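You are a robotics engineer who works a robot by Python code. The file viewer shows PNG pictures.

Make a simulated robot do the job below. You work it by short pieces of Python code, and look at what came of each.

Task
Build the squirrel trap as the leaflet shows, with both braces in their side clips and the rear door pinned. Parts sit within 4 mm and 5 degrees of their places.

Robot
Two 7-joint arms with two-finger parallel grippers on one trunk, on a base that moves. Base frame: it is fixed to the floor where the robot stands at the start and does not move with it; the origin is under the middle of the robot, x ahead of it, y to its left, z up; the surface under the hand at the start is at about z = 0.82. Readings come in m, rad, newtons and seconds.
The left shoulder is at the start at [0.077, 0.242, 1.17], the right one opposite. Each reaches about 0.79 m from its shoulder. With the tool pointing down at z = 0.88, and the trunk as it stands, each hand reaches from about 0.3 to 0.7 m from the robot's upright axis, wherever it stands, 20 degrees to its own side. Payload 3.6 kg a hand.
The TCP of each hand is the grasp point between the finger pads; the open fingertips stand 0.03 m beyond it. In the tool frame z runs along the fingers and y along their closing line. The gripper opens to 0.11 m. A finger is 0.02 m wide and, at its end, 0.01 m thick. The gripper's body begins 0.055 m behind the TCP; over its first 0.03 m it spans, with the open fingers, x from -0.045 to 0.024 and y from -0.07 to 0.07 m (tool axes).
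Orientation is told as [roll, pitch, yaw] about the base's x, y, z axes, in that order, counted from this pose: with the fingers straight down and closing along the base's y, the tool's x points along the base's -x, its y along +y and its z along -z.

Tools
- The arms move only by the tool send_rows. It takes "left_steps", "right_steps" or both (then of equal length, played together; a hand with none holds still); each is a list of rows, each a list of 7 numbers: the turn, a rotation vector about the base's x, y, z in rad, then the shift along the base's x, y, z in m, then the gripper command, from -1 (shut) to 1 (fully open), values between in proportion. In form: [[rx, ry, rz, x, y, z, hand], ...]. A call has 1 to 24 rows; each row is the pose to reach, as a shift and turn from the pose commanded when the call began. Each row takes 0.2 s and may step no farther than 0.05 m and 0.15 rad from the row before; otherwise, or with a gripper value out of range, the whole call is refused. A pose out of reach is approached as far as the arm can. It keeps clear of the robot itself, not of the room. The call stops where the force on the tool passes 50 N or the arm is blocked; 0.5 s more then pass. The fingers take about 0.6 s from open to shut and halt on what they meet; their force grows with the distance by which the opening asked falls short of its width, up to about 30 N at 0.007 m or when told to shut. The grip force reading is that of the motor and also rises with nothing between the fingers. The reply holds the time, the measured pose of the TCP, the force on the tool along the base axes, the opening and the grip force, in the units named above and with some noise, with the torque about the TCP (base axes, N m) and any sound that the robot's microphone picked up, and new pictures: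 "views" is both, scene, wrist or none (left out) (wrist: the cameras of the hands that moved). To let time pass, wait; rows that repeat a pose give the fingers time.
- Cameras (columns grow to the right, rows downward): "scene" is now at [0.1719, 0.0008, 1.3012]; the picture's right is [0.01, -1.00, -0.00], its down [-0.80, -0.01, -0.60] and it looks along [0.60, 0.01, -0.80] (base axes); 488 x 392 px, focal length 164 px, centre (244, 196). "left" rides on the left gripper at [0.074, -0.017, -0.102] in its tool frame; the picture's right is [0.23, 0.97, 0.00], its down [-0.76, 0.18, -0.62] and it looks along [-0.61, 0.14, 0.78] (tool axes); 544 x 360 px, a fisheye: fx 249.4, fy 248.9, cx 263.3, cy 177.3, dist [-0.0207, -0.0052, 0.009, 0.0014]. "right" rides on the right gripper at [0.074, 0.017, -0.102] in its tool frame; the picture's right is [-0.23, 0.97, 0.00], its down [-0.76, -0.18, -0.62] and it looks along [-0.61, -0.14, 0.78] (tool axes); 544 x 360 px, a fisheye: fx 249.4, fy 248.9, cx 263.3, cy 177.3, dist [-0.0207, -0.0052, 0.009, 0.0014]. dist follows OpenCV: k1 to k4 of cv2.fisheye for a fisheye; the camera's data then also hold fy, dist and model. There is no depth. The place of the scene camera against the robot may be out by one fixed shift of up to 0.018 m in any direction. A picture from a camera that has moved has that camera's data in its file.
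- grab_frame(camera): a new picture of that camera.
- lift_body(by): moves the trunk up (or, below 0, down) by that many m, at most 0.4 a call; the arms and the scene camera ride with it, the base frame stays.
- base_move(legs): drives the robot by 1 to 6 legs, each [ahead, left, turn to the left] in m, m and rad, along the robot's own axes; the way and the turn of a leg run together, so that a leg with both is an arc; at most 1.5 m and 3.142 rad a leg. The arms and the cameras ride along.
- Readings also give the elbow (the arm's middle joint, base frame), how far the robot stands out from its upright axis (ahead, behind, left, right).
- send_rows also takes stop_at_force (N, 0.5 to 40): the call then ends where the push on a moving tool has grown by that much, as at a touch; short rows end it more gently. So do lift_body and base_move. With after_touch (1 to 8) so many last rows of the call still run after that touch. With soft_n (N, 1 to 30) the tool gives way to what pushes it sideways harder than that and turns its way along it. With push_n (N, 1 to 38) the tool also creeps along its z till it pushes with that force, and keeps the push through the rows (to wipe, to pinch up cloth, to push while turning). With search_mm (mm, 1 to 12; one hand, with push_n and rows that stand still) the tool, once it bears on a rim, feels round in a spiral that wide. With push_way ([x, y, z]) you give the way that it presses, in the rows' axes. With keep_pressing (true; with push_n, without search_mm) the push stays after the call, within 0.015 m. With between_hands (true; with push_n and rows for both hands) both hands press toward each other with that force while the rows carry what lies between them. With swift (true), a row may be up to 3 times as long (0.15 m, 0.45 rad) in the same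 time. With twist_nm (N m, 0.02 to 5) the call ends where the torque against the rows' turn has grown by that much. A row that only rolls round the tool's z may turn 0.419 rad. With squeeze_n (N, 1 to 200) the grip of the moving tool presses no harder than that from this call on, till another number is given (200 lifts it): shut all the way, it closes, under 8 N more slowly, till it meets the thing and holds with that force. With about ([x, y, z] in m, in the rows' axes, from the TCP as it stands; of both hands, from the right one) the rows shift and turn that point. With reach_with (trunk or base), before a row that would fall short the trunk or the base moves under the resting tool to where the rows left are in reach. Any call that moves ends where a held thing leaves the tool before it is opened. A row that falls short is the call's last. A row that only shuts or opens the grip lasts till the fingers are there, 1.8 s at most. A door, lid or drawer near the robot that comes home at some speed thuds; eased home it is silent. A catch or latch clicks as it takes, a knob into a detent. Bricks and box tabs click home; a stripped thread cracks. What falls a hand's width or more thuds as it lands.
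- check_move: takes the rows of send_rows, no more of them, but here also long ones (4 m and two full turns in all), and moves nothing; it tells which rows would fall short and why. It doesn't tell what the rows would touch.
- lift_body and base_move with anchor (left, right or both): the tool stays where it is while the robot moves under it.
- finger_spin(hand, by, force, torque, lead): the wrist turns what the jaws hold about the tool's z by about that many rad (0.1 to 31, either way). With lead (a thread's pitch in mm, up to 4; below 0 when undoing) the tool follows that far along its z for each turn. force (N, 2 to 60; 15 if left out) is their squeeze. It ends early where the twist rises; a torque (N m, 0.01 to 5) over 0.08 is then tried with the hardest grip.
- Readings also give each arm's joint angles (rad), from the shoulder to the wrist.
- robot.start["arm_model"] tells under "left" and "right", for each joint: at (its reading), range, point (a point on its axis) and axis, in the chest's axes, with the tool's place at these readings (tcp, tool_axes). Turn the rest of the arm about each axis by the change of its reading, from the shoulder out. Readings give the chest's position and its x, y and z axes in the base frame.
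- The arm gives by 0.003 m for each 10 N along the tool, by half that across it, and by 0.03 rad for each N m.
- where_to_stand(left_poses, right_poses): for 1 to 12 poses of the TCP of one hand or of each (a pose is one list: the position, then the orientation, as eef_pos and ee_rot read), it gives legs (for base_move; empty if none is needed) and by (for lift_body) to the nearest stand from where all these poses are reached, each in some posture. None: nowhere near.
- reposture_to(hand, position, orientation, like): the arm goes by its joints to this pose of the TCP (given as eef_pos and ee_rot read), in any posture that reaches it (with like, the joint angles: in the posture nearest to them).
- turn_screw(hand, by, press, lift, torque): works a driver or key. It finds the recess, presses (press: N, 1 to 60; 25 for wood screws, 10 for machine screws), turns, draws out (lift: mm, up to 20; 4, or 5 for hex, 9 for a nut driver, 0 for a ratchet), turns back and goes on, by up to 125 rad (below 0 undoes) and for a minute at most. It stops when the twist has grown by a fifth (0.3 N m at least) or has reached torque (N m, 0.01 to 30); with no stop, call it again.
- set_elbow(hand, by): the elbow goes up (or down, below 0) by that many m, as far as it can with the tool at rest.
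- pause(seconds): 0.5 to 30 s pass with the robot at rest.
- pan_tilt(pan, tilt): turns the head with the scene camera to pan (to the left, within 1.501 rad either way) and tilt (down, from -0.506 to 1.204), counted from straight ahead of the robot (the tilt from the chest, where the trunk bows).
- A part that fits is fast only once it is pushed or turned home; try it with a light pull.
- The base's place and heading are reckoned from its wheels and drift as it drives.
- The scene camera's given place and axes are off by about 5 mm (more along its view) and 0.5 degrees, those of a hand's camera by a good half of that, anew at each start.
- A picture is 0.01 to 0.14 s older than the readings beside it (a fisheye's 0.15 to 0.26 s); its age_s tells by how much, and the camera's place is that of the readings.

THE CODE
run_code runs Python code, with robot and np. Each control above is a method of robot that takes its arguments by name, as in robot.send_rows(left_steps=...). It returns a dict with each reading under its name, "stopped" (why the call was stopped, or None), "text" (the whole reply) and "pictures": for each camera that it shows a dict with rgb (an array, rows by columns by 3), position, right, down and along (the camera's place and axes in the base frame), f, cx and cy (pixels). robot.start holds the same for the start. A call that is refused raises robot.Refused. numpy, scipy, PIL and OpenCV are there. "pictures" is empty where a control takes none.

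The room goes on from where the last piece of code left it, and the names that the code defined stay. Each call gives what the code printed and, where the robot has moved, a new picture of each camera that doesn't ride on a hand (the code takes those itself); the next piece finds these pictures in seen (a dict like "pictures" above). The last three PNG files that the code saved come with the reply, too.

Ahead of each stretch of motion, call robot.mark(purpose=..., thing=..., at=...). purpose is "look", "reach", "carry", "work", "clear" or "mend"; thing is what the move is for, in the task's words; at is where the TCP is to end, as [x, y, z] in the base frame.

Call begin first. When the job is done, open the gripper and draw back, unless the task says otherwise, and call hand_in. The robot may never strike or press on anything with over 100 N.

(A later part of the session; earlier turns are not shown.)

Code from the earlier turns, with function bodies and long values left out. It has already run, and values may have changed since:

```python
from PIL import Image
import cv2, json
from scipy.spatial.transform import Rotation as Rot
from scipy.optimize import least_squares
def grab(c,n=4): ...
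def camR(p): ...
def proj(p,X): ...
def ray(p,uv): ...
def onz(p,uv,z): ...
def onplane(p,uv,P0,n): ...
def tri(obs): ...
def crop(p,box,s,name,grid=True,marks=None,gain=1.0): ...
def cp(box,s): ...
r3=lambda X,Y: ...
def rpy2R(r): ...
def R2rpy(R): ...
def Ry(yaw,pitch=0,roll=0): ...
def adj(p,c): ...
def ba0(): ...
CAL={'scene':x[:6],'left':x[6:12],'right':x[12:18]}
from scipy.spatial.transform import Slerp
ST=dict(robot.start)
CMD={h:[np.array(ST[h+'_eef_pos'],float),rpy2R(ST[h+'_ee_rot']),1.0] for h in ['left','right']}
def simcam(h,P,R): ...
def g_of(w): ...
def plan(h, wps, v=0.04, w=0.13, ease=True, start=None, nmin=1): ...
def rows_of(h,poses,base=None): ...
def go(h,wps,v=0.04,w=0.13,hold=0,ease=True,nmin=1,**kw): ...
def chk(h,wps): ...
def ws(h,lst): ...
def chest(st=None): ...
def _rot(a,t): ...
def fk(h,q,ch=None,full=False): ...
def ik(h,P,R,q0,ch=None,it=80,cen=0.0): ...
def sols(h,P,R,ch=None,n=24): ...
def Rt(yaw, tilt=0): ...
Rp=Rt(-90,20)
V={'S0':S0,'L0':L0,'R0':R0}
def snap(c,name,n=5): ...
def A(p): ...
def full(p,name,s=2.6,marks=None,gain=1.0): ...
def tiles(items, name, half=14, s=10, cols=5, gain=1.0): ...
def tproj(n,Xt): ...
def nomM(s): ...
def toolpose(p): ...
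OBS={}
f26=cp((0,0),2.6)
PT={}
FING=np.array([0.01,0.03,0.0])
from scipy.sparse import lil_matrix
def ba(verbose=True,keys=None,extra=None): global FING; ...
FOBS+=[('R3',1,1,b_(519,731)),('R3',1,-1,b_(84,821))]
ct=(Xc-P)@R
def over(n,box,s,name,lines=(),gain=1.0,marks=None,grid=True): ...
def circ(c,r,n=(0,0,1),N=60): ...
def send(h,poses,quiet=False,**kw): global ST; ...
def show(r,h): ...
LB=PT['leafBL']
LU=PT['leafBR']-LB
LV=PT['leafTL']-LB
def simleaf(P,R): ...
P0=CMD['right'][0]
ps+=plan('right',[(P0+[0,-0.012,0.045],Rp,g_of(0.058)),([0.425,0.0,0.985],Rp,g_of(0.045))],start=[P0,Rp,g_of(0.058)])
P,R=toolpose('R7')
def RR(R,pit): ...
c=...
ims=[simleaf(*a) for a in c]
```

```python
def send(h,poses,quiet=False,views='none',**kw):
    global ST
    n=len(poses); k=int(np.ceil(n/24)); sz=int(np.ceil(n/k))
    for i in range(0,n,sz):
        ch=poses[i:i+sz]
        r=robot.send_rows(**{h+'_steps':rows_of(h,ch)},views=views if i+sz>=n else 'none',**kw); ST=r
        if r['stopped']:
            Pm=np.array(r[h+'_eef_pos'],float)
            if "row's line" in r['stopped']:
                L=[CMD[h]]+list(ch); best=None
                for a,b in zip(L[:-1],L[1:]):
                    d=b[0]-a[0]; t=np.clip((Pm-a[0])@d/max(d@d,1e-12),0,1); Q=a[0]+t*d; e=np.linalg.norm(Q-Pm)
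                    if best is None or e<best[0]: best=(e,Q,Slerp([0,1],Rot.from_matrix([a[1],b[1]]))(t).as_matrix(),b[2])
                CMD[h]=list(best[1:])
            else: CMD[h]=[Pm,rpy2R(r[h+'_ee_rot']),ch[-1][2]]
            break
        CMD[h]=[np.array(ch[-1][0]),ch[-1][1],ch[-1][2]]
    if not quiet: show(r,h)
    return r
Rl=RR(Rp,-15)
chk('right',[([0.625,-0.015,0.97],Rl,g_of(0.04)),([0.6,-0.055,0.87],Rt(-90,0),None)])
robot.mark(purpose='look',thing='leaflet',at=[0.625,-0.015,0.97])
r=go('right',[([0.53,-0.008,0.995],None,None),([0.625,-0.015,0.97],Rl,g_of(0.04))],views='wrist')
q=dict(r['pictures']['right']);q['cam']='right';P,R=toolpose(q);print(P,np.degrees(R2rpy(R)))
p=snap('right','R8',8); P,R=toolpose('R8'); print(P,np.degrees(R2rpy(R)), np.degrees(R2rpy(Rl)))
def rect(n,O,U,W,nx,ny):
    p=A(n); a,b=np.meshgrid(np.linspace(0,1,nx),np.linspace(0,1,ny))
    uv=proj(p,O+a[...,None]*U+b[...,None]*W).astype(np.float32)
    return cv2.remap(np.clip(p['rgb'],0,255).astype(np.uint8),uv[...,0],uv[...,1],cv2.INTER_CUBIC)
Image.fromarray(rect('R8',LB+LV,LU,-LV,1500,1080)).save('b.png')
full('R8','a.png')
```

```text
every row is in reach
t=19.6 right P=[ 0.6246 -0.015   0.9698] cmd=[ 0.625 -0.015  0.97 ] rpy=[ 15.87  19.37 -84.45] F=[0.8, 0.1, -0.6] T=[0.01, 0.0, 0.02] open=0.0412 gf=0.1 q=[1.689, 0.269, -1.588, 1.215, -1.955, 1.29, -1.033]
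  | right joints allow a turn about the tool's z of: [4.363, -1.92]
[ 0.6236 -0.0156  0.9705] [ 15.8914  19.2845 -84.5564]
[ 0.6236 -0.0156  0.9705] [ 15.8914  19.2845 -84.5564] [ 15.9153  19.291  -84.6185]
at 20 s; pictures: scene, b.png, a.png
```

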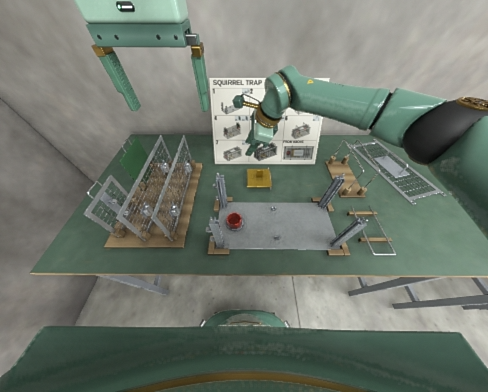

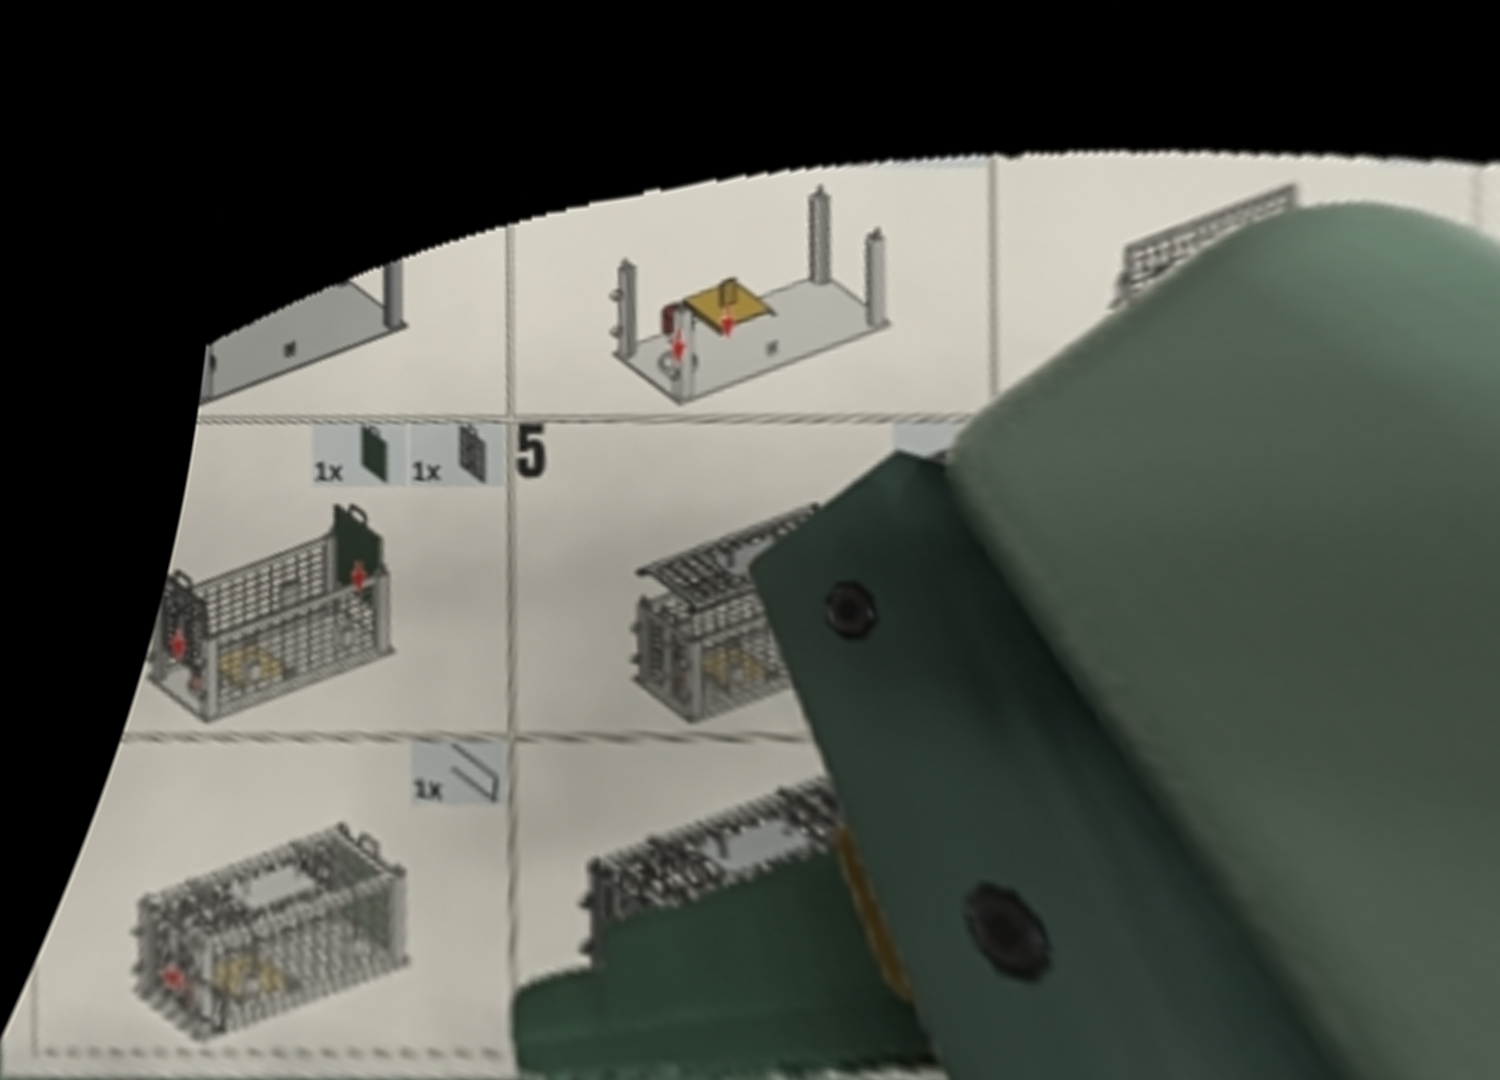

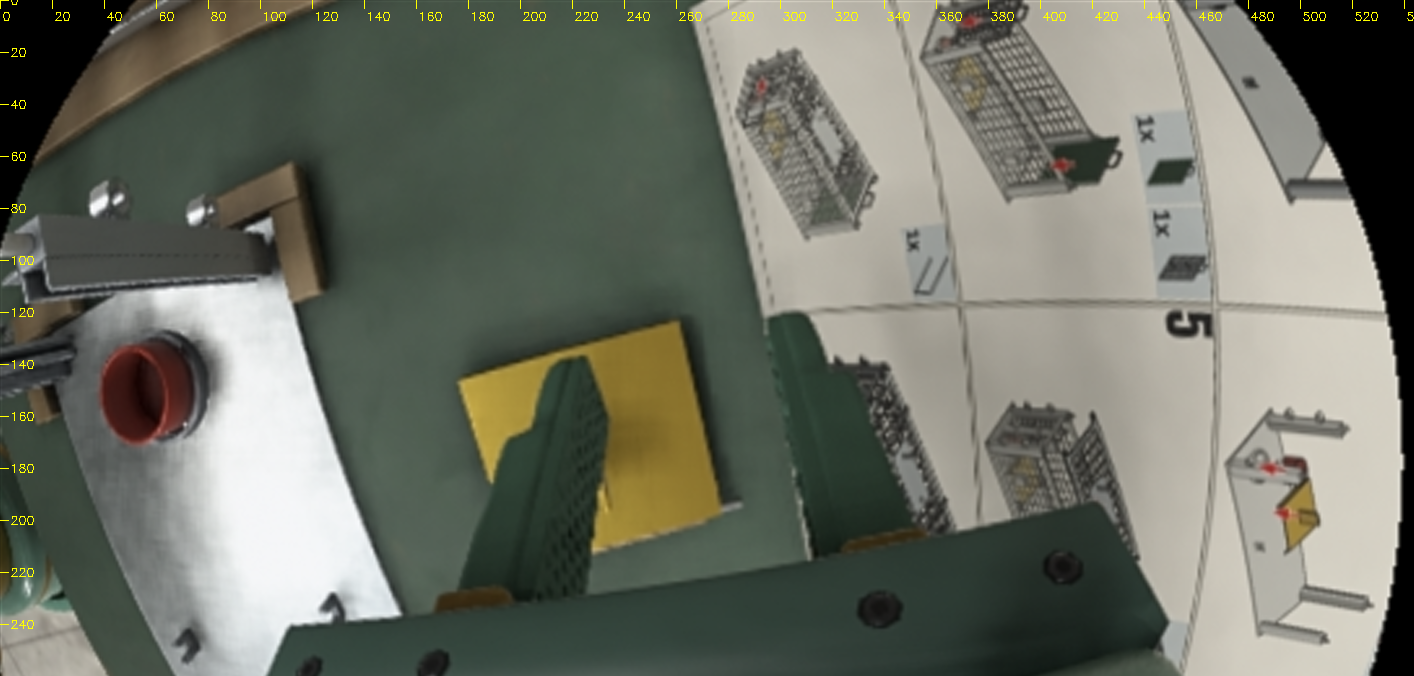

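```python
def multi(items,name,cols=2,gain=1.0,size=560):
    T=[]
    for n,box in items:
        s=size/max(box[2]-box[0],box[3]-box[1]); im=crop(V[n],box,s,None,gain=gain); o=np.zeros((size,size,3),np.uint8); o[:im.shape[0],:im.shape[1]]=im[:size,:size]
        cv2.putText(o,f"{n} s={s:.2f} o={box[0]},{box[1]}",(size-220,size-8),0,0.5,(0,255,255),1); T.append(o)
    while len(T)%cols: T.append(np.zeros_like(T[0]))
    Image.fromarray(np.vstack([np.hstack(T[i:i+cols]) for i in range(0,len(T),cols)])).save(name)
multi([('R3',(395,80,485,170)),('R7',(370,100,460,190)),('R5',(436,142,546,252)),('R8',(170,110,290,230))],'a.png',gain=1.3)
multi([('R8',(55,230,95,270)),('R8',(108,215,148,255)),('R7',(215,193,255,233)),('R7',(295,178,335,218))],'b.png')
```

```text
at 20 s; pictures: a.png, b.png
```

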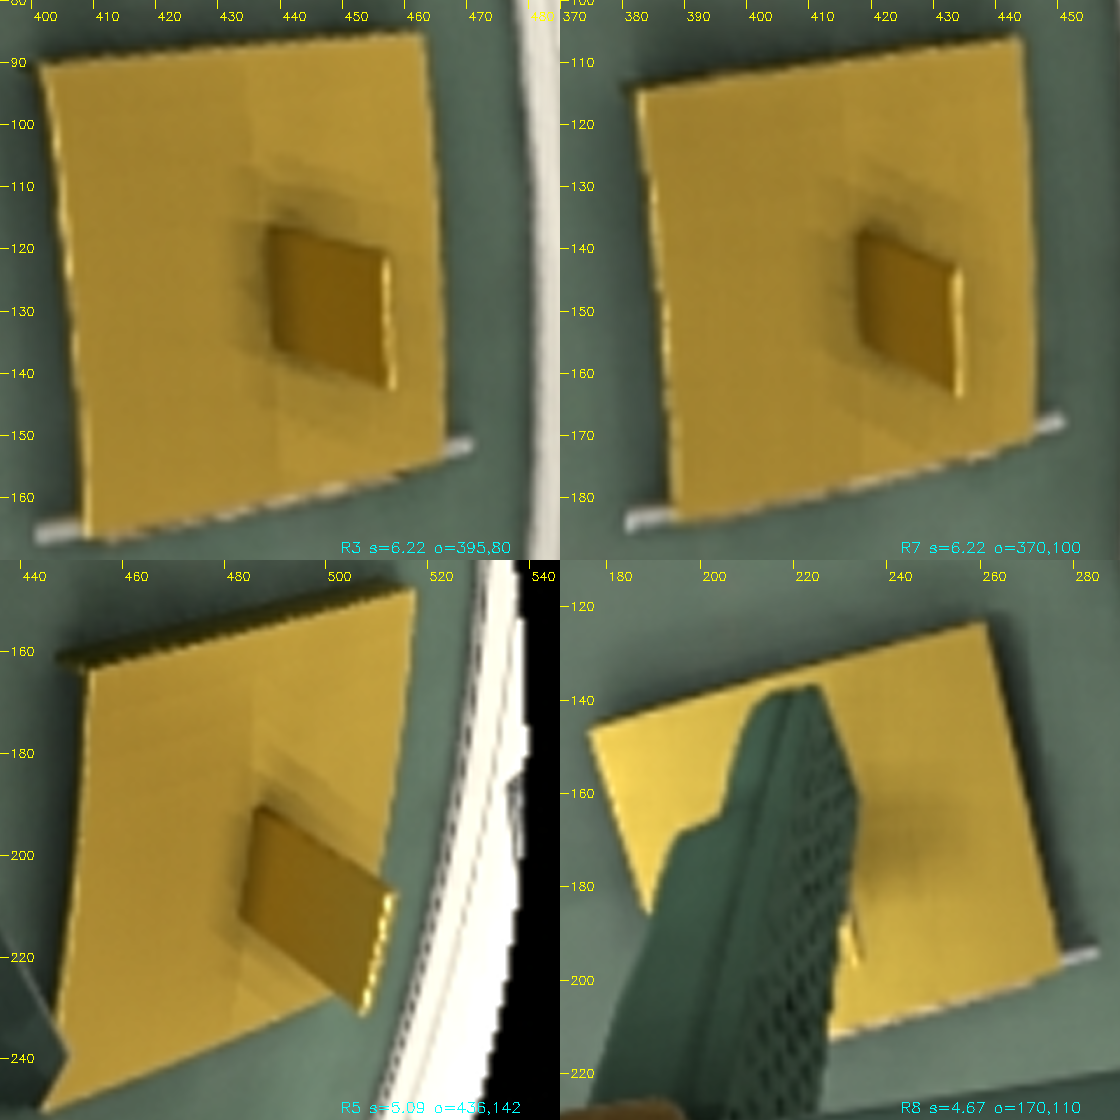

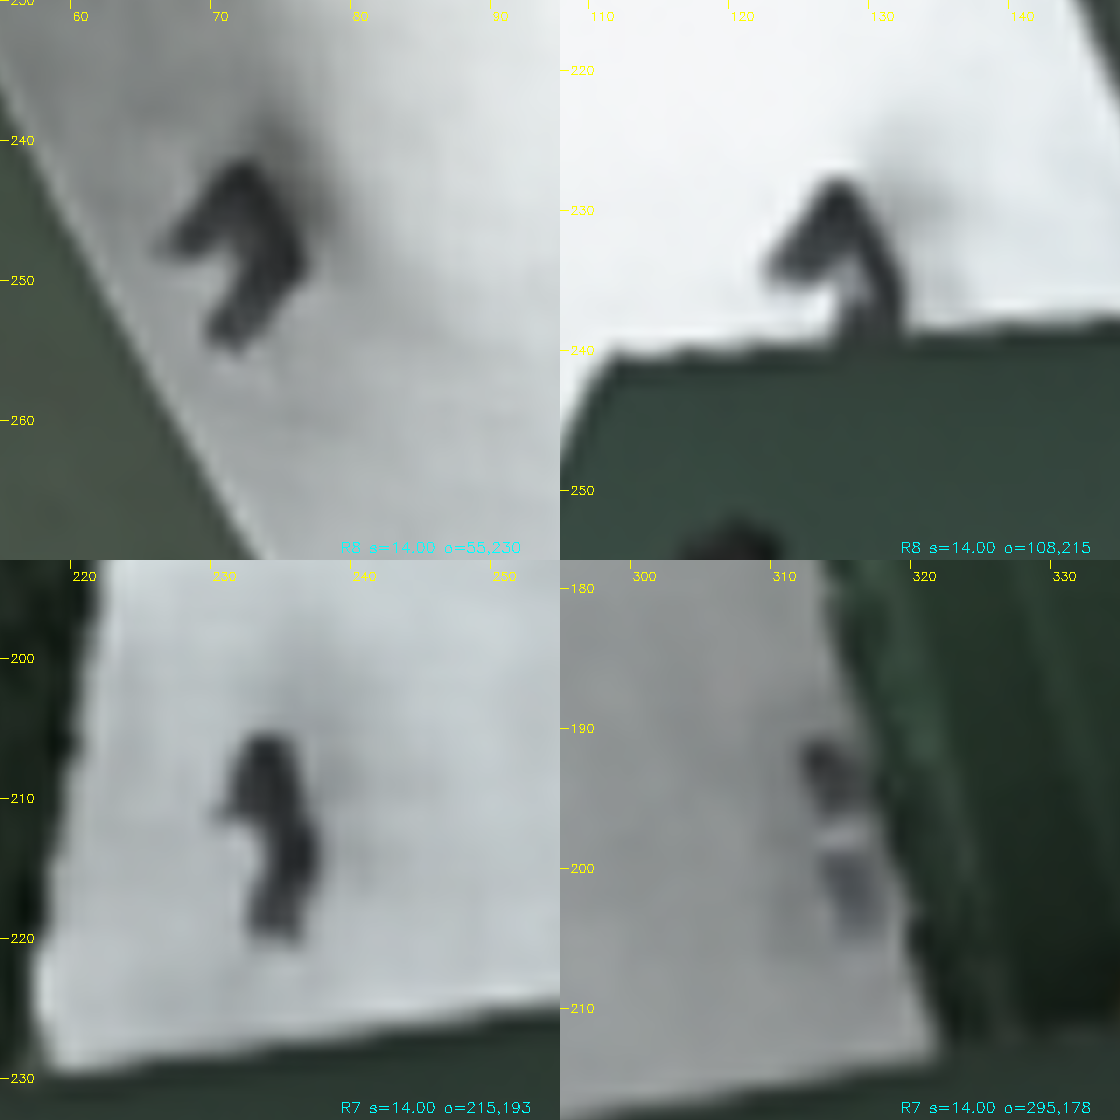

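```python
def tp_(o,s,off=(0,0)): return lambda X,Y:(o[0]+(X-off[0])/s,o[1]+(Y-off[1])/s)
t3=tp_((395,80),560/90);t7=tp_((370,100),560/90,(560,0));t5=tp_((436,142),560/110,(0,560));t8=tp_((170,110),560/120,(560,560))
OBS['trNL'].update(R3=t3(40,63),R7=t7(637,91),R5=t5(88,671),R8=t8(587,731))
OBS['trFL'].update(R3=t3(424,33),R7=t7(1022,37),R5=t5(416,589),R8=t8(987,621))
OBS['trAxN'].update(R3=t3(35,535),R7=t7(626,521))
OBS['trAxF']=dict(R3=t3(474,444),R7=t7(1066,421),R8=t8(1099,953))
OBS['tabL']=dict(R3=t3(386,255),R7=t7(958,267),R5=t5(393,892))
OBS['tabR']=dict(R3=t3(391,391),R7=t7(959,399),R5=t5(364,1016),R8=t8(862,970))
OBS['trNR']=dict(R3=t3(85,541),R7=t7(675,522),R5=t5(44,1113))
OBS['trFR']=dict(R3=t3(446,457),R7=t7(1036,439),R8=t8(1063,967))
OBS['bearN'].update(R8=(71.7,248.4),R7=(234.2,213.0))
OBS['bearF'].update(R7=(315.0,197.7))
OBS['bNtop']=dict(R8=(68.8,251.3),R7=(232.9,215.9))
OBS['bNbot']=dict(R8=(74.6,245.4),R7=(235.5,210.0))
OBS['pegNL']['R7']=f26(262,212)
OBS['pegFL']['R7']=f26(851,32)
# per-view poses
def meanpose(n):
    p=V[n]; h=p['cam']
    if h=='scene': return np.zeros(3)
    P,R=toolpose(p); return 0.5*(np.array(p['st'][h+'_eef_pos'])-P)
DV={}
def vcam(p,c,dv):
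    q=adj(p,c)
    if dv is not None:
        q['position']=q['position']+dv[:3]; Rm=np.array([q['right'],q['down'],q['along']])@Rot.from_rotvec(dv[3:]).as_matrix().T
        q['right'],q['down'],q['along']=Rm
    return q
def A(p):
    if isinstance(p,str): p=V[p]
    n=p.get('name'); dv=DV.get(n)
    if dv is None and n in V: dv=np.r_[meanpose(n),0,0,0]
    return vcam(p,CAL[p['cam']],dv)
def TP(n):
    # tool pose consistent with the corrected camera of view n
    p=V[n]; dv=DV.get(n,np.r_[meanpose(n),0,0,0]); q=vcam(p,np.zeros(6),dv); return toolpose(q)
def tproj(n,Xt):
    P,R=TP(n); return proj(A(n),P+np.asarray(Xt)@R.T)
SIG={}
def ba(verbose=True,keys=None):
    global FING
    keys=[k for k in (keys or OBS) if len(OBS[k])>1]
    X0=np.array([PT[k] if k in PT else tri([(A(n),uv) for n,uv in OBS[k].items()])[0] for k in keys])
    names=sorted({n for k in keys for n in OBS[k]}); nv=len(names); o0=21+6*nv
    byv={n:([i for i,k in enumerate(keys) if n in OBS[k]],np.array([OBS[k][n] for k in keys if n in OBS[k]])) for n in names}
    tp={o[0]:toolpose(o[0]) for o in FOBS}; mp=np.array([np.r_[meanpose(n),0,0,0] for n in names])
    sg=np.array([SIG.get(n,[0.0005]*3+[0.0012]*3) for n in names]); ci={'scene':0,'left':6,'right':12}
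    def f(x):
        X=x[o0:].reshape(-1,3); r=[]; dv=x[21:o0].reshape(-1,6)
        for j,n in enumerate(names):
            c=ci[V[n]['cam']]; r.append(((proj(vcam(V[n],x[c:c+6],dv[j]),X[byv[n][0]])-byv[n][1])/0.4).ravel())
        for n,sx,sy,uv in FOBS:
            P,R=tp[n]; o=V[n]['st'][V[n]['cam']+'_opening']/2; c=ci[V[n]['cam']]
            r.append((proj(adj(V[n],x[c:c+6]),P+R@np.array([sx*x[18],sy*(o+x[20]),x[19]]))-uv)/0.4)
        r+=[x[:3]/0.012,x[3:6]/0.009,x[6:9]/0.0025,x[9:12]/0.005,x[12:15]/0.0025,x[15:18]/0.005,(x[18:21]-[0.01,0.03,0.001])/0.0005,((dv-mp)/sg).ravel()]
        return np.concatenate(r)
    x0=np.r_[CAL['scene'],CAL['left'],CAL['right'],FING,np.array([DV.get(n,m) for n,m in zip(names,mp)]).ravel(),X0.ravel()]
    m=len(f(x0)); Sp=lil_matrix((m,len(x0)),dtype=int); i=0
    for j,n in enumerate(names):
        c=ci[V[n]['cam']]
        for k in byv[n][0]: Sp[i:i+2,c:c+6]=1;Sp[i:i+2,21+6*j:27+6*j]=1;Sp[i:i+2,o0+3*k:o0+3*k+3]=1;i+=2
    for o in FOBS: c=ci[V[o[0]]['cam']];Sp[i:i+2,c:c+6]=1;Sp[i:i+2,18:21]=1;i+=2
    for k in range(o0): Sp[i+k,k]=1
    from scipy.optimize._numdiff import approx_derivative,group_columns
    Sp=Sp.tocsr(); grp=group_columns(Sp)
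    jac=lambda x:approx_derivative(f,x,method='2-point',abs_step=1e-6,sparsity=(Sp,grp)).toarray()
    s=least_squares(f,x0,jac=jac,loss='soft_l1',x_scale=1e-3,max_nfev=40)
    x=s.x; CAL.update({'scene':x[:6],'left':x[6:12],'right':x[12:18]}); FING=x[18:21]
    PT.update(dict(zip(keys,x[o0:].reshape(-1,3)))); DV.update(dict(zip(names,x[21:o0].reshape(-1,6))))
    print(x[:18].reshape(3,6),FING,'rms',np.std(s.fun)*0.4)
    print({n:(np.round((DV[n]-m_)*1000,1)).tolist() for n,m_ in zip(names,mp)})
    if verbose:
        for k in (keys if verbose is True else verbose):
            print(k,PT[k],' '.join(f"{n}:{(proj(A(n),PT[k])-uv)[0]:.1f},{(proj(A(n),PT[k])-uv)[1]:.1f}" for n,uv in OBS[k].items()))
ba(['ring','bearN','bearF','bNtop','bNbot','trNL','trFL','trNR','trFR','trAxN','trAxF','tabL','tabR','pegNL','pegFL','pegFR','pegNR'])
```

```text
[[-0.0018  0.0116 -0.0033 -0.0016  0.0001 -0.0003]
 [ 0.0015 -0.0002  0.0028  0.0004  0.0027 -0.0042]
 [ 0.0002 -0.0017 -0.0035 -0.0057  0.0002  0.0025]] [0.0098 0.0299 0.0012] rms 0.24589879051403685
{'L0': [0.1, -0.0, -0.1, -0.0, -0.1, 0.1], 'R0': [0.1, -0.2, -0.1, -0.5, 0.1, -0.8], 'R1': [0.2, 0.0, -0.0, 0.0, -0.3, -0.1], 'R2': [-0.4, -0.0, -0.1, -0.1, 0.3, 0.3], 'R3': [0.4, -1.4, 0.6, -4.1, -0.6, -0.3], 'R5': [0.0, 0.4, -0.5, 0.7, 0.3, 0.2], 'R7': [-0.0, 0.3, 0.2, 0.4, -1.7, 0.5], 'R8': [-0.9, 0.1, 0.1, -0.1, 2.8, 0.2], 'S0': [-0.0, 0.0, -0.0, -0.0, 0.0, 0.0]}
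ring [0.4072 0.0367 0.8273] S0:0.1,-0.0 L0:0.6,-0.2 R0:0.1,0.3 R3:0.0,0.2
bearN [ 0.3559 -0.0917  0.8316] S0:-0.2,0.0 R0:-0.1,0.0 R3:-0.2,0.1 R8:-0.2,0.2 R7:0.3,-0.3
bearF [ 0.458  -0.0904  0.832 ] S0:-0.2,-0.2 L0:0.3,-0.4 R0:-0.1,0.1 R7:0.1,0.1
bNtop [ 0.3551 -0.0918  0.8392] R8:0.0,0.2 R7:-0.0,-0.2
bNbot [ 0.3549 -0.0928  0.8209] R8:0.0,0.2 R7:-0.0,-0.2
trNL [ 0.5539 -0.0048  0.8308] S0:0.1,-0.3 L0:-0.4,0.0 R0:-0.1,0.1 R3:-0.1,0.3 R7:-0.3,-0.1 R5:0.2,-0.1 R8:-0.0,-0.2
trFL [ 0.649  -0.0044  0.8303] S0:0.4,0.1 L0:0.0,0.2 R0:-0.1,-0.9 R3:0.1,-0.3 R7:0.0,-0.1 R5:0.1,-0.0 R8:0.0,0.4
trNR [ 0.5537 -0.0919  0.8327] R3:0.0,-0.2 R7:-0.1,0.4 R5:0.0,-0.1
trFR [ 0.6489 -0.0915  0.8311] R3:-0.1,0.1 R7:0.1,-0.5 R8:0.0,0.2
trAxN [ 0.5453 -0.0914  0.8273] S0:0.4,-0.1 L0:0.8,-0.1 R0:0.1,-0.5 R3:0.0,0.2 R7:0.4,-0.1
trAxF [ 0.6587 -0.0904  0.8301] R3:0.0,0.1 R7:0.0,0.2 R8:-0.1,-0.2
tabL [ 0.6005 -0.0381  0.8703] R3:0.1,-0.3 R7:-0.0,0.4 R5:-0.1,-0.0
tabR [ 0.6018 -0.0631  0.8692] R3:0.3,0.8 R7:0.5,0.1 R5:-0.3,-0.1 R8:-0.3,-0.5
pegNL [0.339  0.0775 0.98  ] R3:0.1,-0.1 S0:0.2,0.1 R7:-0.1,0.1
pegFL [0.4768 0.0773 0.9772] S0:0.2,0.1 L0:-0.1,0.1 R0:-0.3,0.7 R7:-0.2,-0.1
pegFR [ 0.4775 -0.262   0.9782] S0:0.2,0.0 L0:0.0,0.2 R0:0.0,-0.1
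pegNR [ 0.3372 -0.2626  0.9783] S0:-0.1,-0.2 R0:-0.1,-0.1
at 20 s; pictures: none, as the robot has not moved
```

```python
R90=Ry(-90); Gt=np.array([0.6013,-0.0505,0.871])
robot.mark(purpose='reach',thing='treadle',at=[float(a) for a in Gt])
ps=plan('right',[(Gt+[0.002,0.003,0.045],R90,g_of(0.03)),(Gt,R90,g_of(0.025))],v=0.03,w=0.11)
ps+=[(Gt,R90,-1)]*3
r=send('right',ps)
p=snap('right','R9'); print(TP('R9')[0])
full('R9','a.png',marks=[PT[k] for k in ['trNL','trFL','trNR','trFR','trAxN','trAxF']])
```

```text
t=22.1 right P=[ 0.6006 -0.0503  0.8711] cmd=[ 0.6013 -0.0505  0.871 ] rpy=[  0.06   0.   -90.07] F=[-0.5, -0.2, 0.9] T=[0.0, 0.02, -0.04] open=0.0025 gf=29.8 q=[1.642, 0.073, -1.827, 0.902, -1.936, 1.555, -1.199]
  | right joints allow a turn about the tool's z of: [4.363, -1.745]
[ 0.6003 -0.051   0.8709]
at 22 s; pictures: scene, a.png
```

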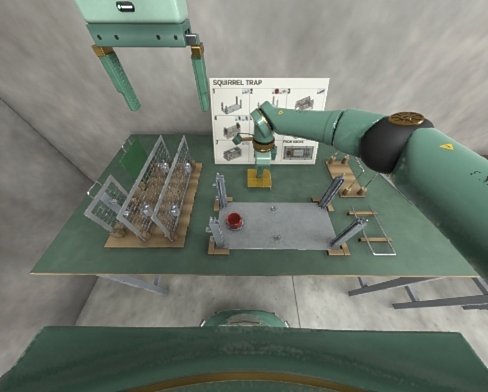

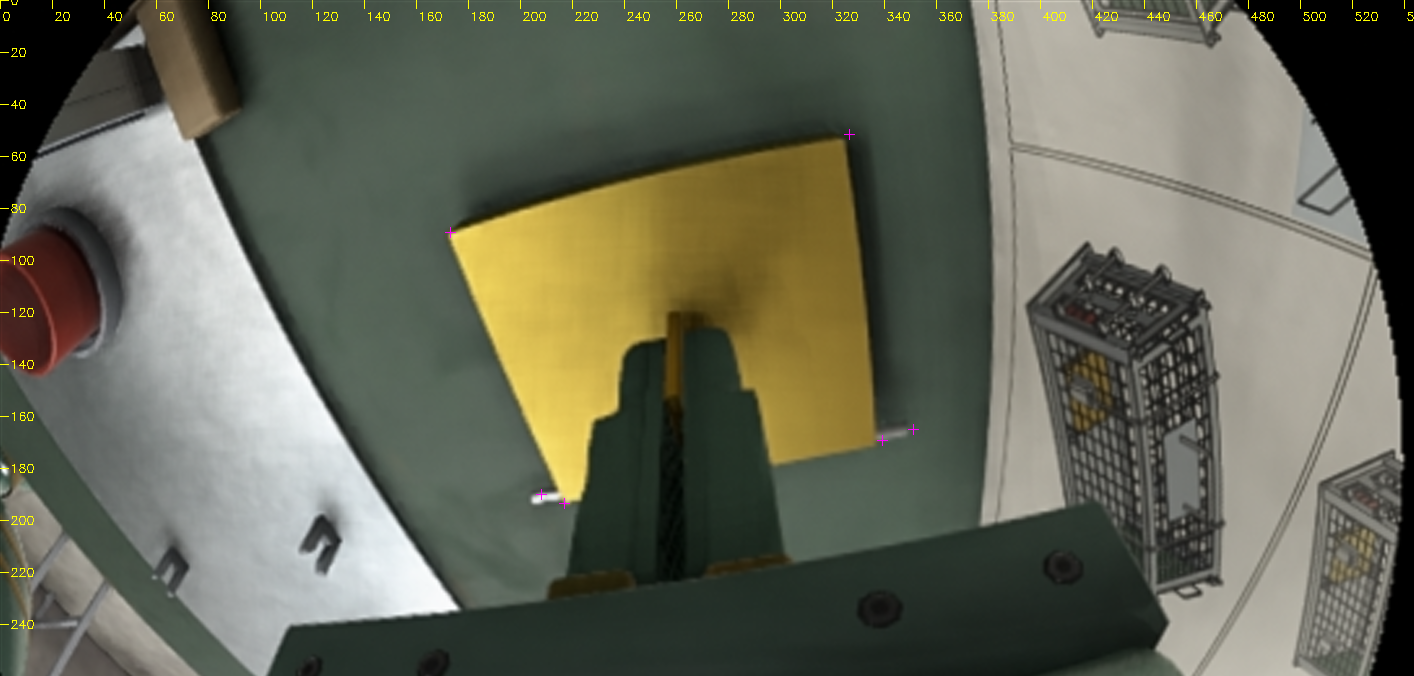

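```python
multi([('R9',(48,200,88,240)),('R9',(104,188,144,228)),('R9',(195,172,235,212)),('R9',(320,148,360,188))],'a.png')
Image.fromarray(rect('R9',LB+LV*0.36+LU*0.3,LU*0.7,-LV*0.36,1500,560)).save('b.png')
```

```text
at 22 s; pictures: a.png, b.png
```

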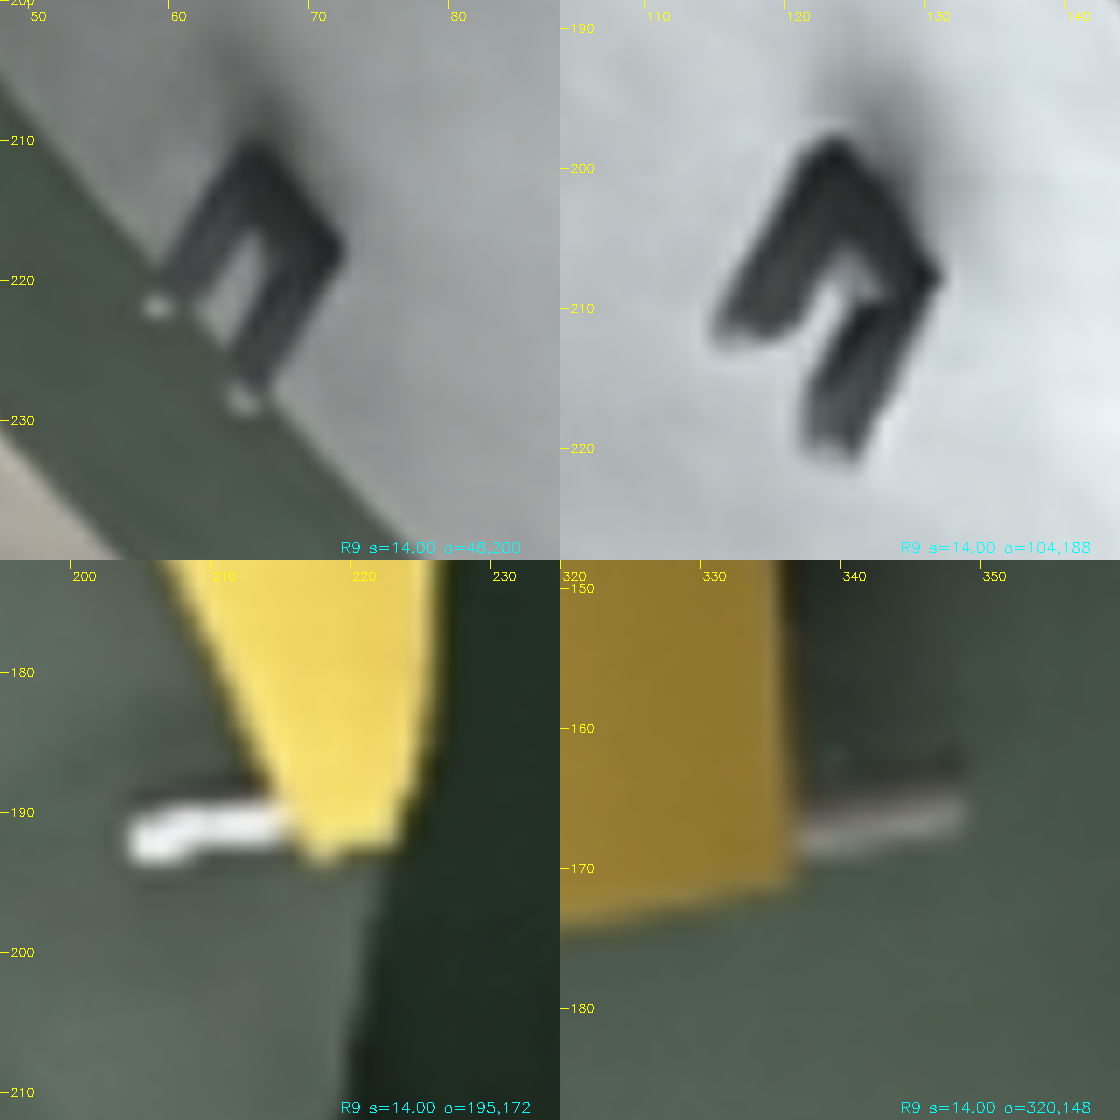

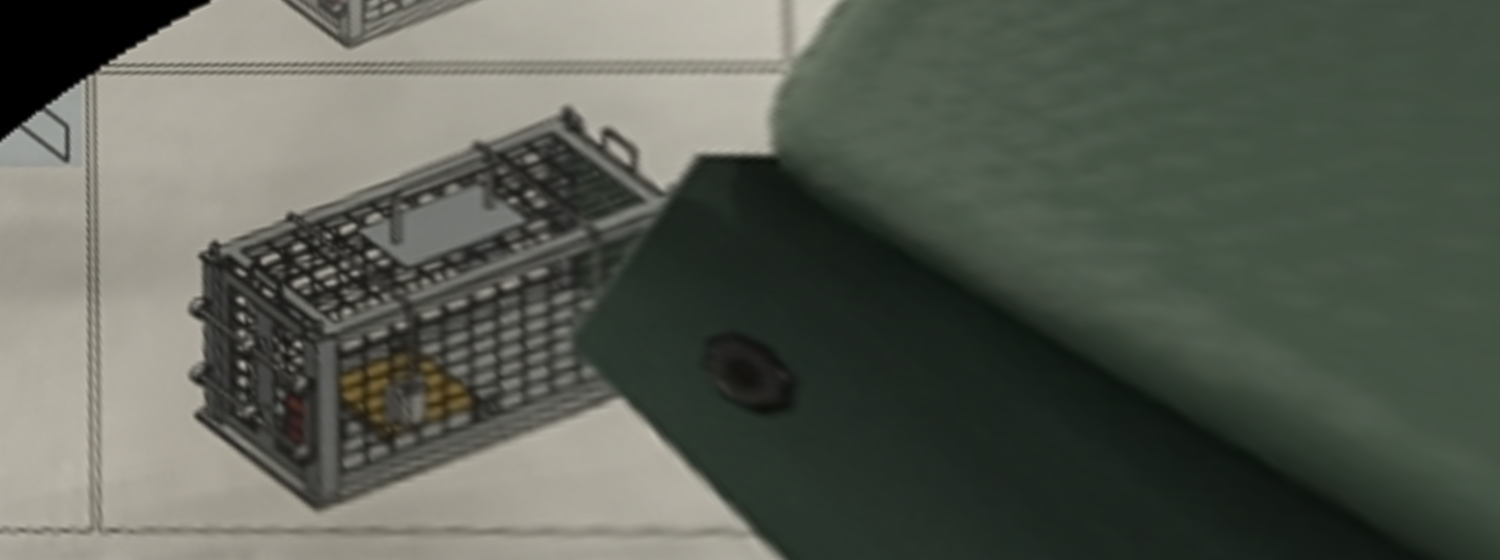

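```python
SIG['R3']=[0.0015]*3+[0.003]*3; SIG['R7']=[0.001]*3+[0.002]*3; SIG['R8']=[0.001]*3+[0.003]*3
OBS['bNtop']['R9']=(62.3,225.3); OBS['bNbot']['R9']=(69.3,213.9)
OBS['bearN']['R9']=(65.6,219.8); OBS['bearF']['R9']=(123.2,209.7)
ba(['bearN','bearF','bNtop','bNbot','trAxN','trAxF','trNL','trFL'])
P,R=TP('R9')
for z in [0.827,0.829]:
    a=onz(A('R9'),(204.3,191.9),z);b=onz(A('R9'),(348.8,165.8),z); print(z,a,b,np.linalg.norm(a-b),(a-P)@R,(b-P)@R)
print(onz(A('R9'),(119.7,216.3),PT['bNtop'][2]))
```

```text
[[-0.0017  0.0117 -0.003  -0.0003  0.0001  0.0003]
 [ 0.0016 -0.0002  0.0028  0.0005  0.0016 -0.0043]
 [-0.0001 -0.0017 -0.0035 -0.0053  0.0014  0.0034]] [0.0098 0.03   0.0012] rms 0.21733683290506006
{'L0': [0.1, -0.2, -0.1, -0.2, -0.0, -0.0], 'R0': [0.1, -0.0, 0.1, -0.3, -0.0, -0.5], 'R1': [0.2, 0.1, 0.0, 0.1, -0.3, -0.1], 'R2': [-0.4, -0.0, -0.2, -0.0, 0.4, 0.2], 'R3': [0.1, -1.5, 1.8, -4.9, 0.8, 0.2], 'R5': [0.1, 0.1, -0.0, 0.2, -0.1, 0.0], 'R7': [-0.5, 0.2, 1.2, -0.2, -1.2, 1.2], 'R8': [-0.5, 0.1, 0.6, -1.5, 8.8, -0.0], 'R9': [0.1, 0.1, -0.4, 0.2, -0.5, 0.1], 'S0': [-0.0, 0.0, -0.0, 0.0, 0.0, -0.0]}
bearN [ 0.3557 -0.0915  0.8339] S0:-0.1,-0.0 R0:0.1,-0.0 R3:-0.3,0.2 R8:-0.0,0.1 R7:0.2,-0.2 R9:0.2,-0.1
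bearF [ 0.4576 -0.0905  0.8338] S0:-0.1,-0.3 L0:0.1,-0.3 R0:-0.1,0.1 R7:0.1,0.2 R9:-0.1,-0.1
bNtop [ 0.3556 -0.0912  0.8428] R8:-0.1,0.3 R7:0.1,-0.0 R9:-0.1,-0.2
bNbot [ 0.3551 -0.092   0.8241] R8:-0.0,0.0 R7:-0.1,-0.2 R9:0.1,0.2
trAxN [ 0.5447 -0.0914  0.8292] S0:0.4,-0.1 L0:0.7,-0.1 R0:0.1,-0.5 R3:0.0,0.2 R7:0.4,-0.0
trAxF [ 0.6572 -0.09    0.8327] R3:0.1,-0.0 R7:-0.1,0.2 R8:-0.0,-0.1
trNL [ 0.5531 -0.0049  0.8326] S0:0.1,-0.3 L0:-0.4,0.0 R0:-0.1,0.1 R3:-0.2,0.2 R7:-0.4,-0.1 R5:0.2,0.0 R8:0.0,-0.3
trFL [ 0.6477 -0.0045  0.8323] S0:0.3,0.1 L0:0.0,0.2 R0:-0.0,-0.9 R3:0.0,-0.4 R7:-0.1,-0.0 R5:0.2,-0.0 R8:0.1,0.3
0.827 [ 0.5417 -0.0923  0.827 ] [ 0.6578 -0.0928  0.827 ] 0.1160440257864001 [-0.0414 -0.0587  0.0435] [-0.0418  0.0574  0.0436]
0.829 [ 0.5428 -0.0907  0.829 ] [ 0.6572 -0.0912  0.829 ] 0.11446672924227853 [-0.0398 -0.0576  0.0415] [-0.0402  0.0568  0.0416]
[ 0.4579 -0.0902  0.8428]
at 22 s; pictures: none, as the robot has not moved
```

```python
robot.mark(purpose='carry',thing='treadle',at=[0.4071,-0.052,0.874])
r=go('right',[(Gt+[-0.01,0,0.035],None,None),([0.5,-0.046,0.915],None,None),([0.4071,-0.040,0.896],None,None)],v=0.035,hold=2)
p=snap('right','R10'); print(TP('R10')[0])
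full('R10','a.png',marks=[PT[k] for k in ['bNtop','bearN','bearF']]+[[0.4579,-0.0902,0.8428]])
multi([('R10',(185,165,235,215)),('R10',(310,143,360,193))],'b.png')
```

```text
t=24.2 right P=[ 0.4069 -0.0408  0.8961] cmd=[ 0.4071 -0.04    0.896 ] rpy=[ -0.23   0.06 -90.13] F=[0.6, -0.3, -2.0] T=[-0.01, -0.01, -0.01] open=0.0025 gf=29.9 q=[1.705, 0.344, -1.815, 1.913, -2.154, 1.6, -0.463]
  | right joints allow a turn about the tool's z of: [3.84, -2.618]
[ 0.4059 -0.0412  0.8967]
at 24 s; pictures: scene, a.png, b.png
```

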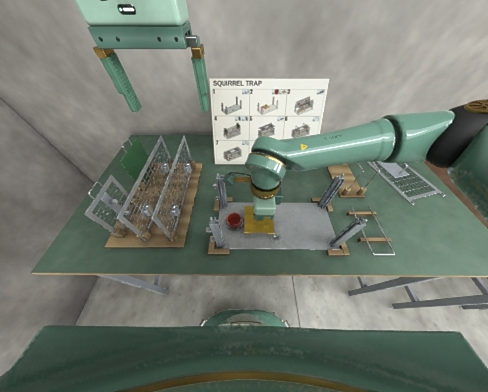

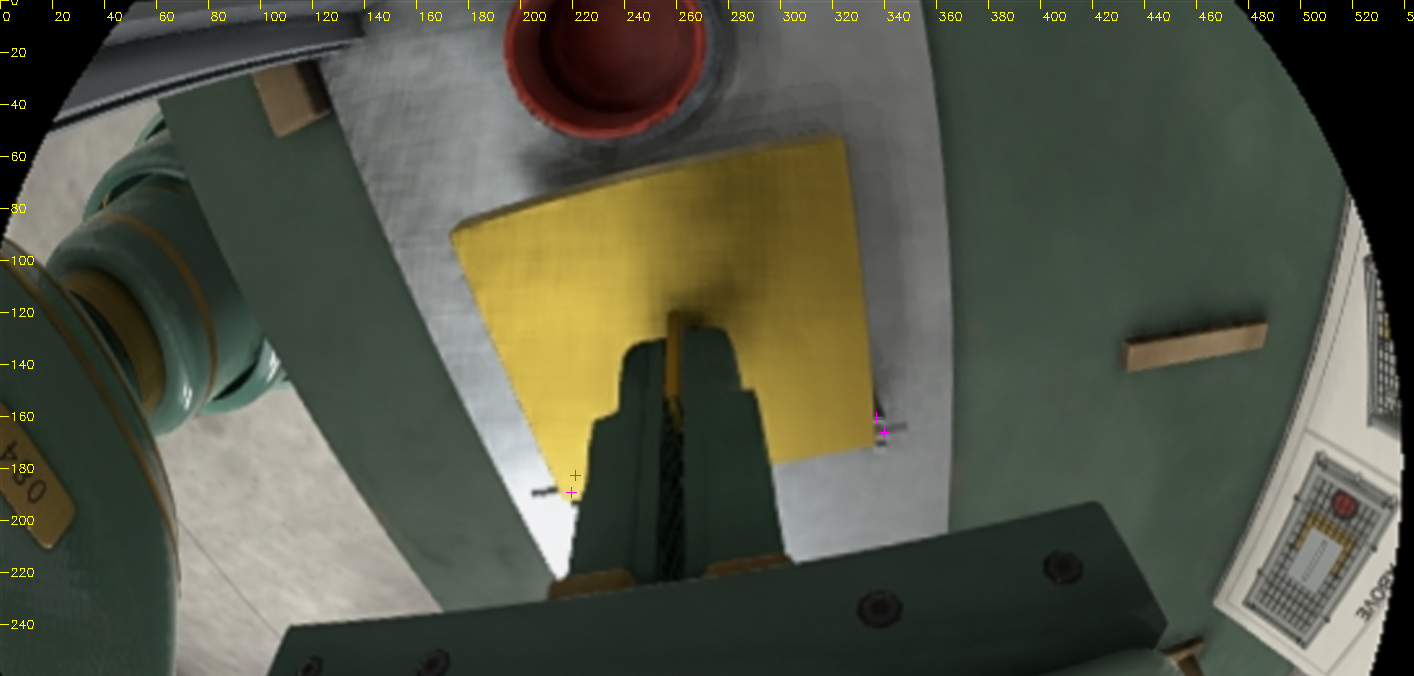

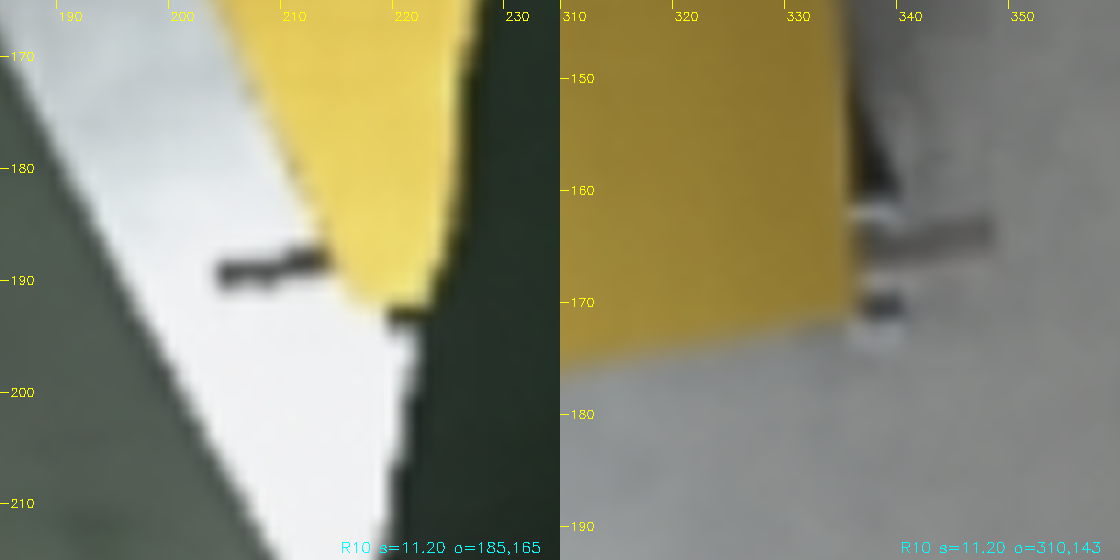

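```python
P,R=TP('R10'); c=A('R10')
for zf in [0.841,0.8428]:
    f=onz(c,(337.9,167.4),zf); n=onz(c,(220.8,194.3),zf); print('fork',f,f-P,'near rear prong',n-P)
for zt in [0.0395,0.0410]:
    a=onz(c,(204.4,190.7),P[2]-zt);b=onz(c,(348.8,165.2),P[2]-zt); print('axle',a-P,b-P,np.linalg.norm(a-b))
for uv in [(173.2,89.5),(325,53),(336.5,171.2)]: print(onz(c,uv,P[2]-0.0385)-P)
```

```text
fork [ 0.4566 -0.0924  0.841 ] [ 0.0507 -0.0513 -0.0557] near rear prong [-0.0521 -0.0574 -0.0557]
fork [ 0.4562 -0.091   0.8428] [ 0.0503 -0.0498 -0.0539] near rear prong [-0.0513 -0.0559 -0.0539]
axle [-0.0565 -0.0371 -0.0395] [ 0.0559 -0.038  -0.0395] 0.11241357012636015
axle [-0.0573 -0.0383 -0.041 ] [ 0.0563 -0.0392 -0.041 ] 0.11359238999555689
[-0.0458  0.0464 -0.0385]
[ 0.047   0.0464 -0.0385]
[ 0.0459 -0.0406 -0.0385]
at 24 s; pictures: none, as the robot has not moved
```

```python
Rn=Ry(-89.3); P1=CMD['right'][0]+[-0.0005,-0.0128,0]
r=go('right',[(P1+[0,0,-0.007],Rn,None)],v=0.008,ease=False)
r=go('right',[([P1[0],P1[1],0.868],Rn,None)],v=0.004,ease=False,stop_at_force=5)
p=snap('right','R11'); print(TP('R11')[0])
full('R11','a.png',marks=[PT[k] for k in ['bNtop','bearN','bearF']]+[[0.4579,-0.0902,0.8428]])
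multi([('R11',(185,165,235,215)),('R11',(310,143,360,193))],'b.png')
```

```text
t=25.1 right P=[ 0.4062 -0.0516  0.8904] cmd=[ 0.4066 -0.0528  0.889 ] rpy=[ -0.23   0.11 -89.67] F=[-0.4, -0.1, -1.3] T=[-0.01, 0.0, -0.01] open=0.0025 gf=30.3 q=[1.696, 0.38, -1.831, 1.932, -2.166, 1.583, -0.476]
  | right joints allow a turn about the tool's z of: [4.014, -2.618]
t=26.8 right P=[ 0.4054 -0.0516  0.874 ] cmd=[ 0.4066 -0.0528  0.874 ] rpy=[ -0.23   0.11 -89.67] F=[0.6, 0.1, -1.4] T=[0.03, -0.04, -0.03] open=0.0025 gf=30.1 q=[1.669, 0.37, -1.848, 1.913, -2.187, 1.56, -0.466]
  | right joints allow a turn about the tool's z of: [3.84, -2.618] | stopped in row 6 (right hand): the force on the tool changed by as much as was asked; the commanded pose now lies on the row's line, as far along as the tool got
[ 0.4055 -0.0516  0.8742]
at 27 s; pictures: scene, a.png, b.png
```

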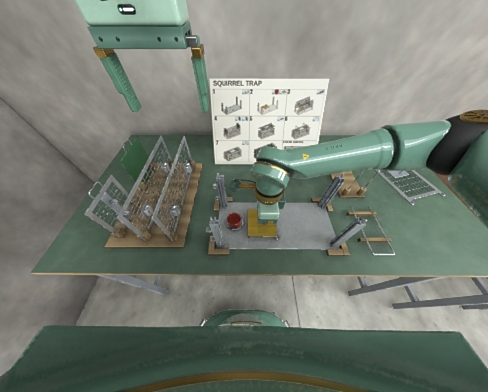

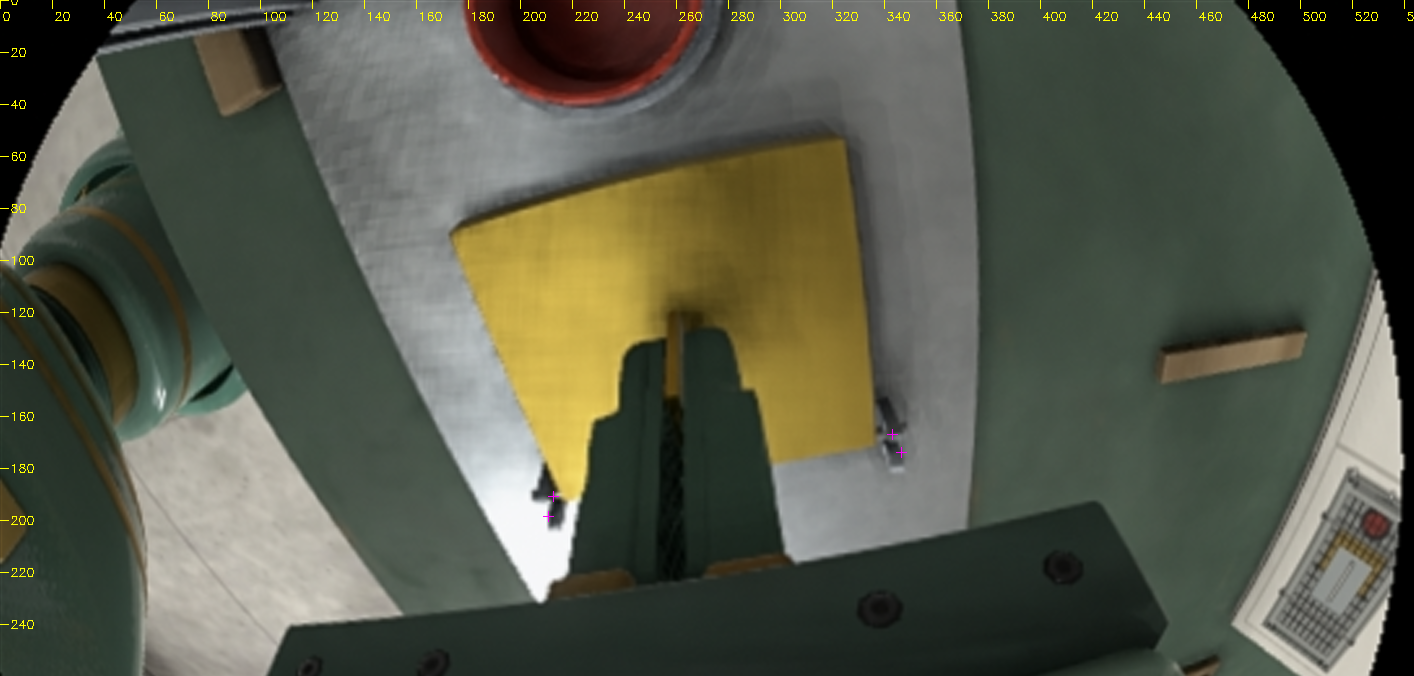

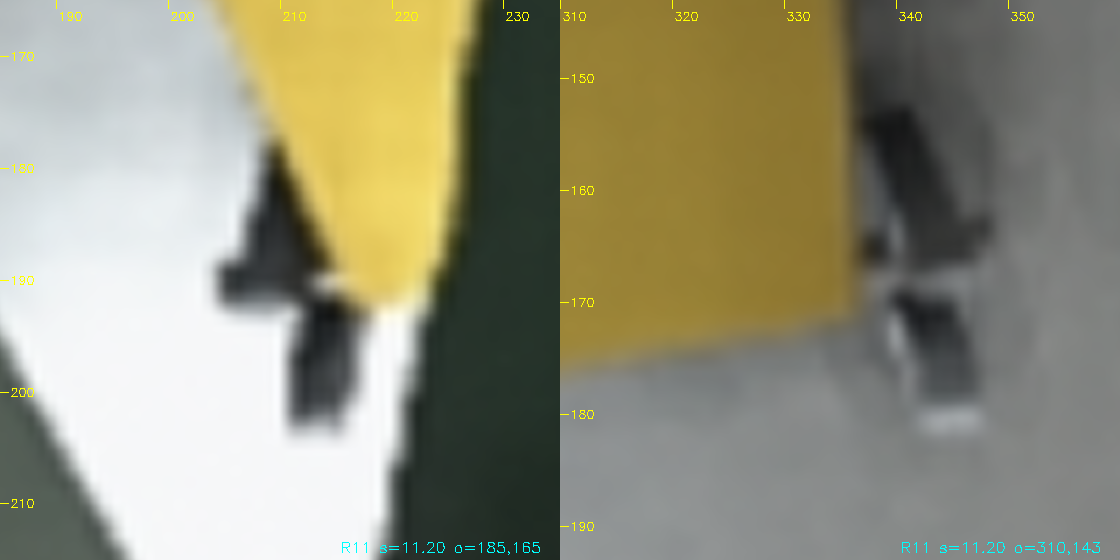

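```python
P0=CMD['right'][0]; Rr=Ry(-165); Pk=np.array([0.44,-0.37,1.04])
chk('right',[(P0+[0,0,0.07],Rn,None),([0.415,-0.2,1.03],Ry(-120),None),(Pk,Rr,None)])
robot.mark(purpose='clear',thing='treadle',at=[float(a) for a in Pk])
ps=[(P0,Rn,g_of(0.024))]*2
ps+=plan('right',[(P0+[0,0,0.06],Rn,None),([0.415,-0.19,1.03],Ry(-120),None),(Pk,Rr,None)],start=[P0,Rn,g_of(0.024)],v=0.045)
ps+=[ps[-1]]*2
r=send('right',ps)
p=snap('right','R12'); print(TP('R12')[0])
full('R12','a.png',marks=[PT[k] for k in ['pegNR','pegFR','pinNL','pinNR','pinFL','pinFR','br1N','br2N']])
```

```text
every row is in reach
t=30.8 right P=[ 0.4405 -0.3705  1.0398] cmd=[ 0.44 -0.37  1.04] rpy=[  -0.11   -0.29 -164.78] F=[0.1, 0.2, 0.0] T=[0.04, -0.02, -0.02] open=0.0236 gf=0.1 q=[2.054, 1.243, -1.763, 1.929, -2.103, 2.018, -0.257]
  | right joints allow a turn about the tool's z of: [3.316, -2.793]
[ 0.44   -0.3698  1.0402]
at 31 s; pictures: scene, a.png
```

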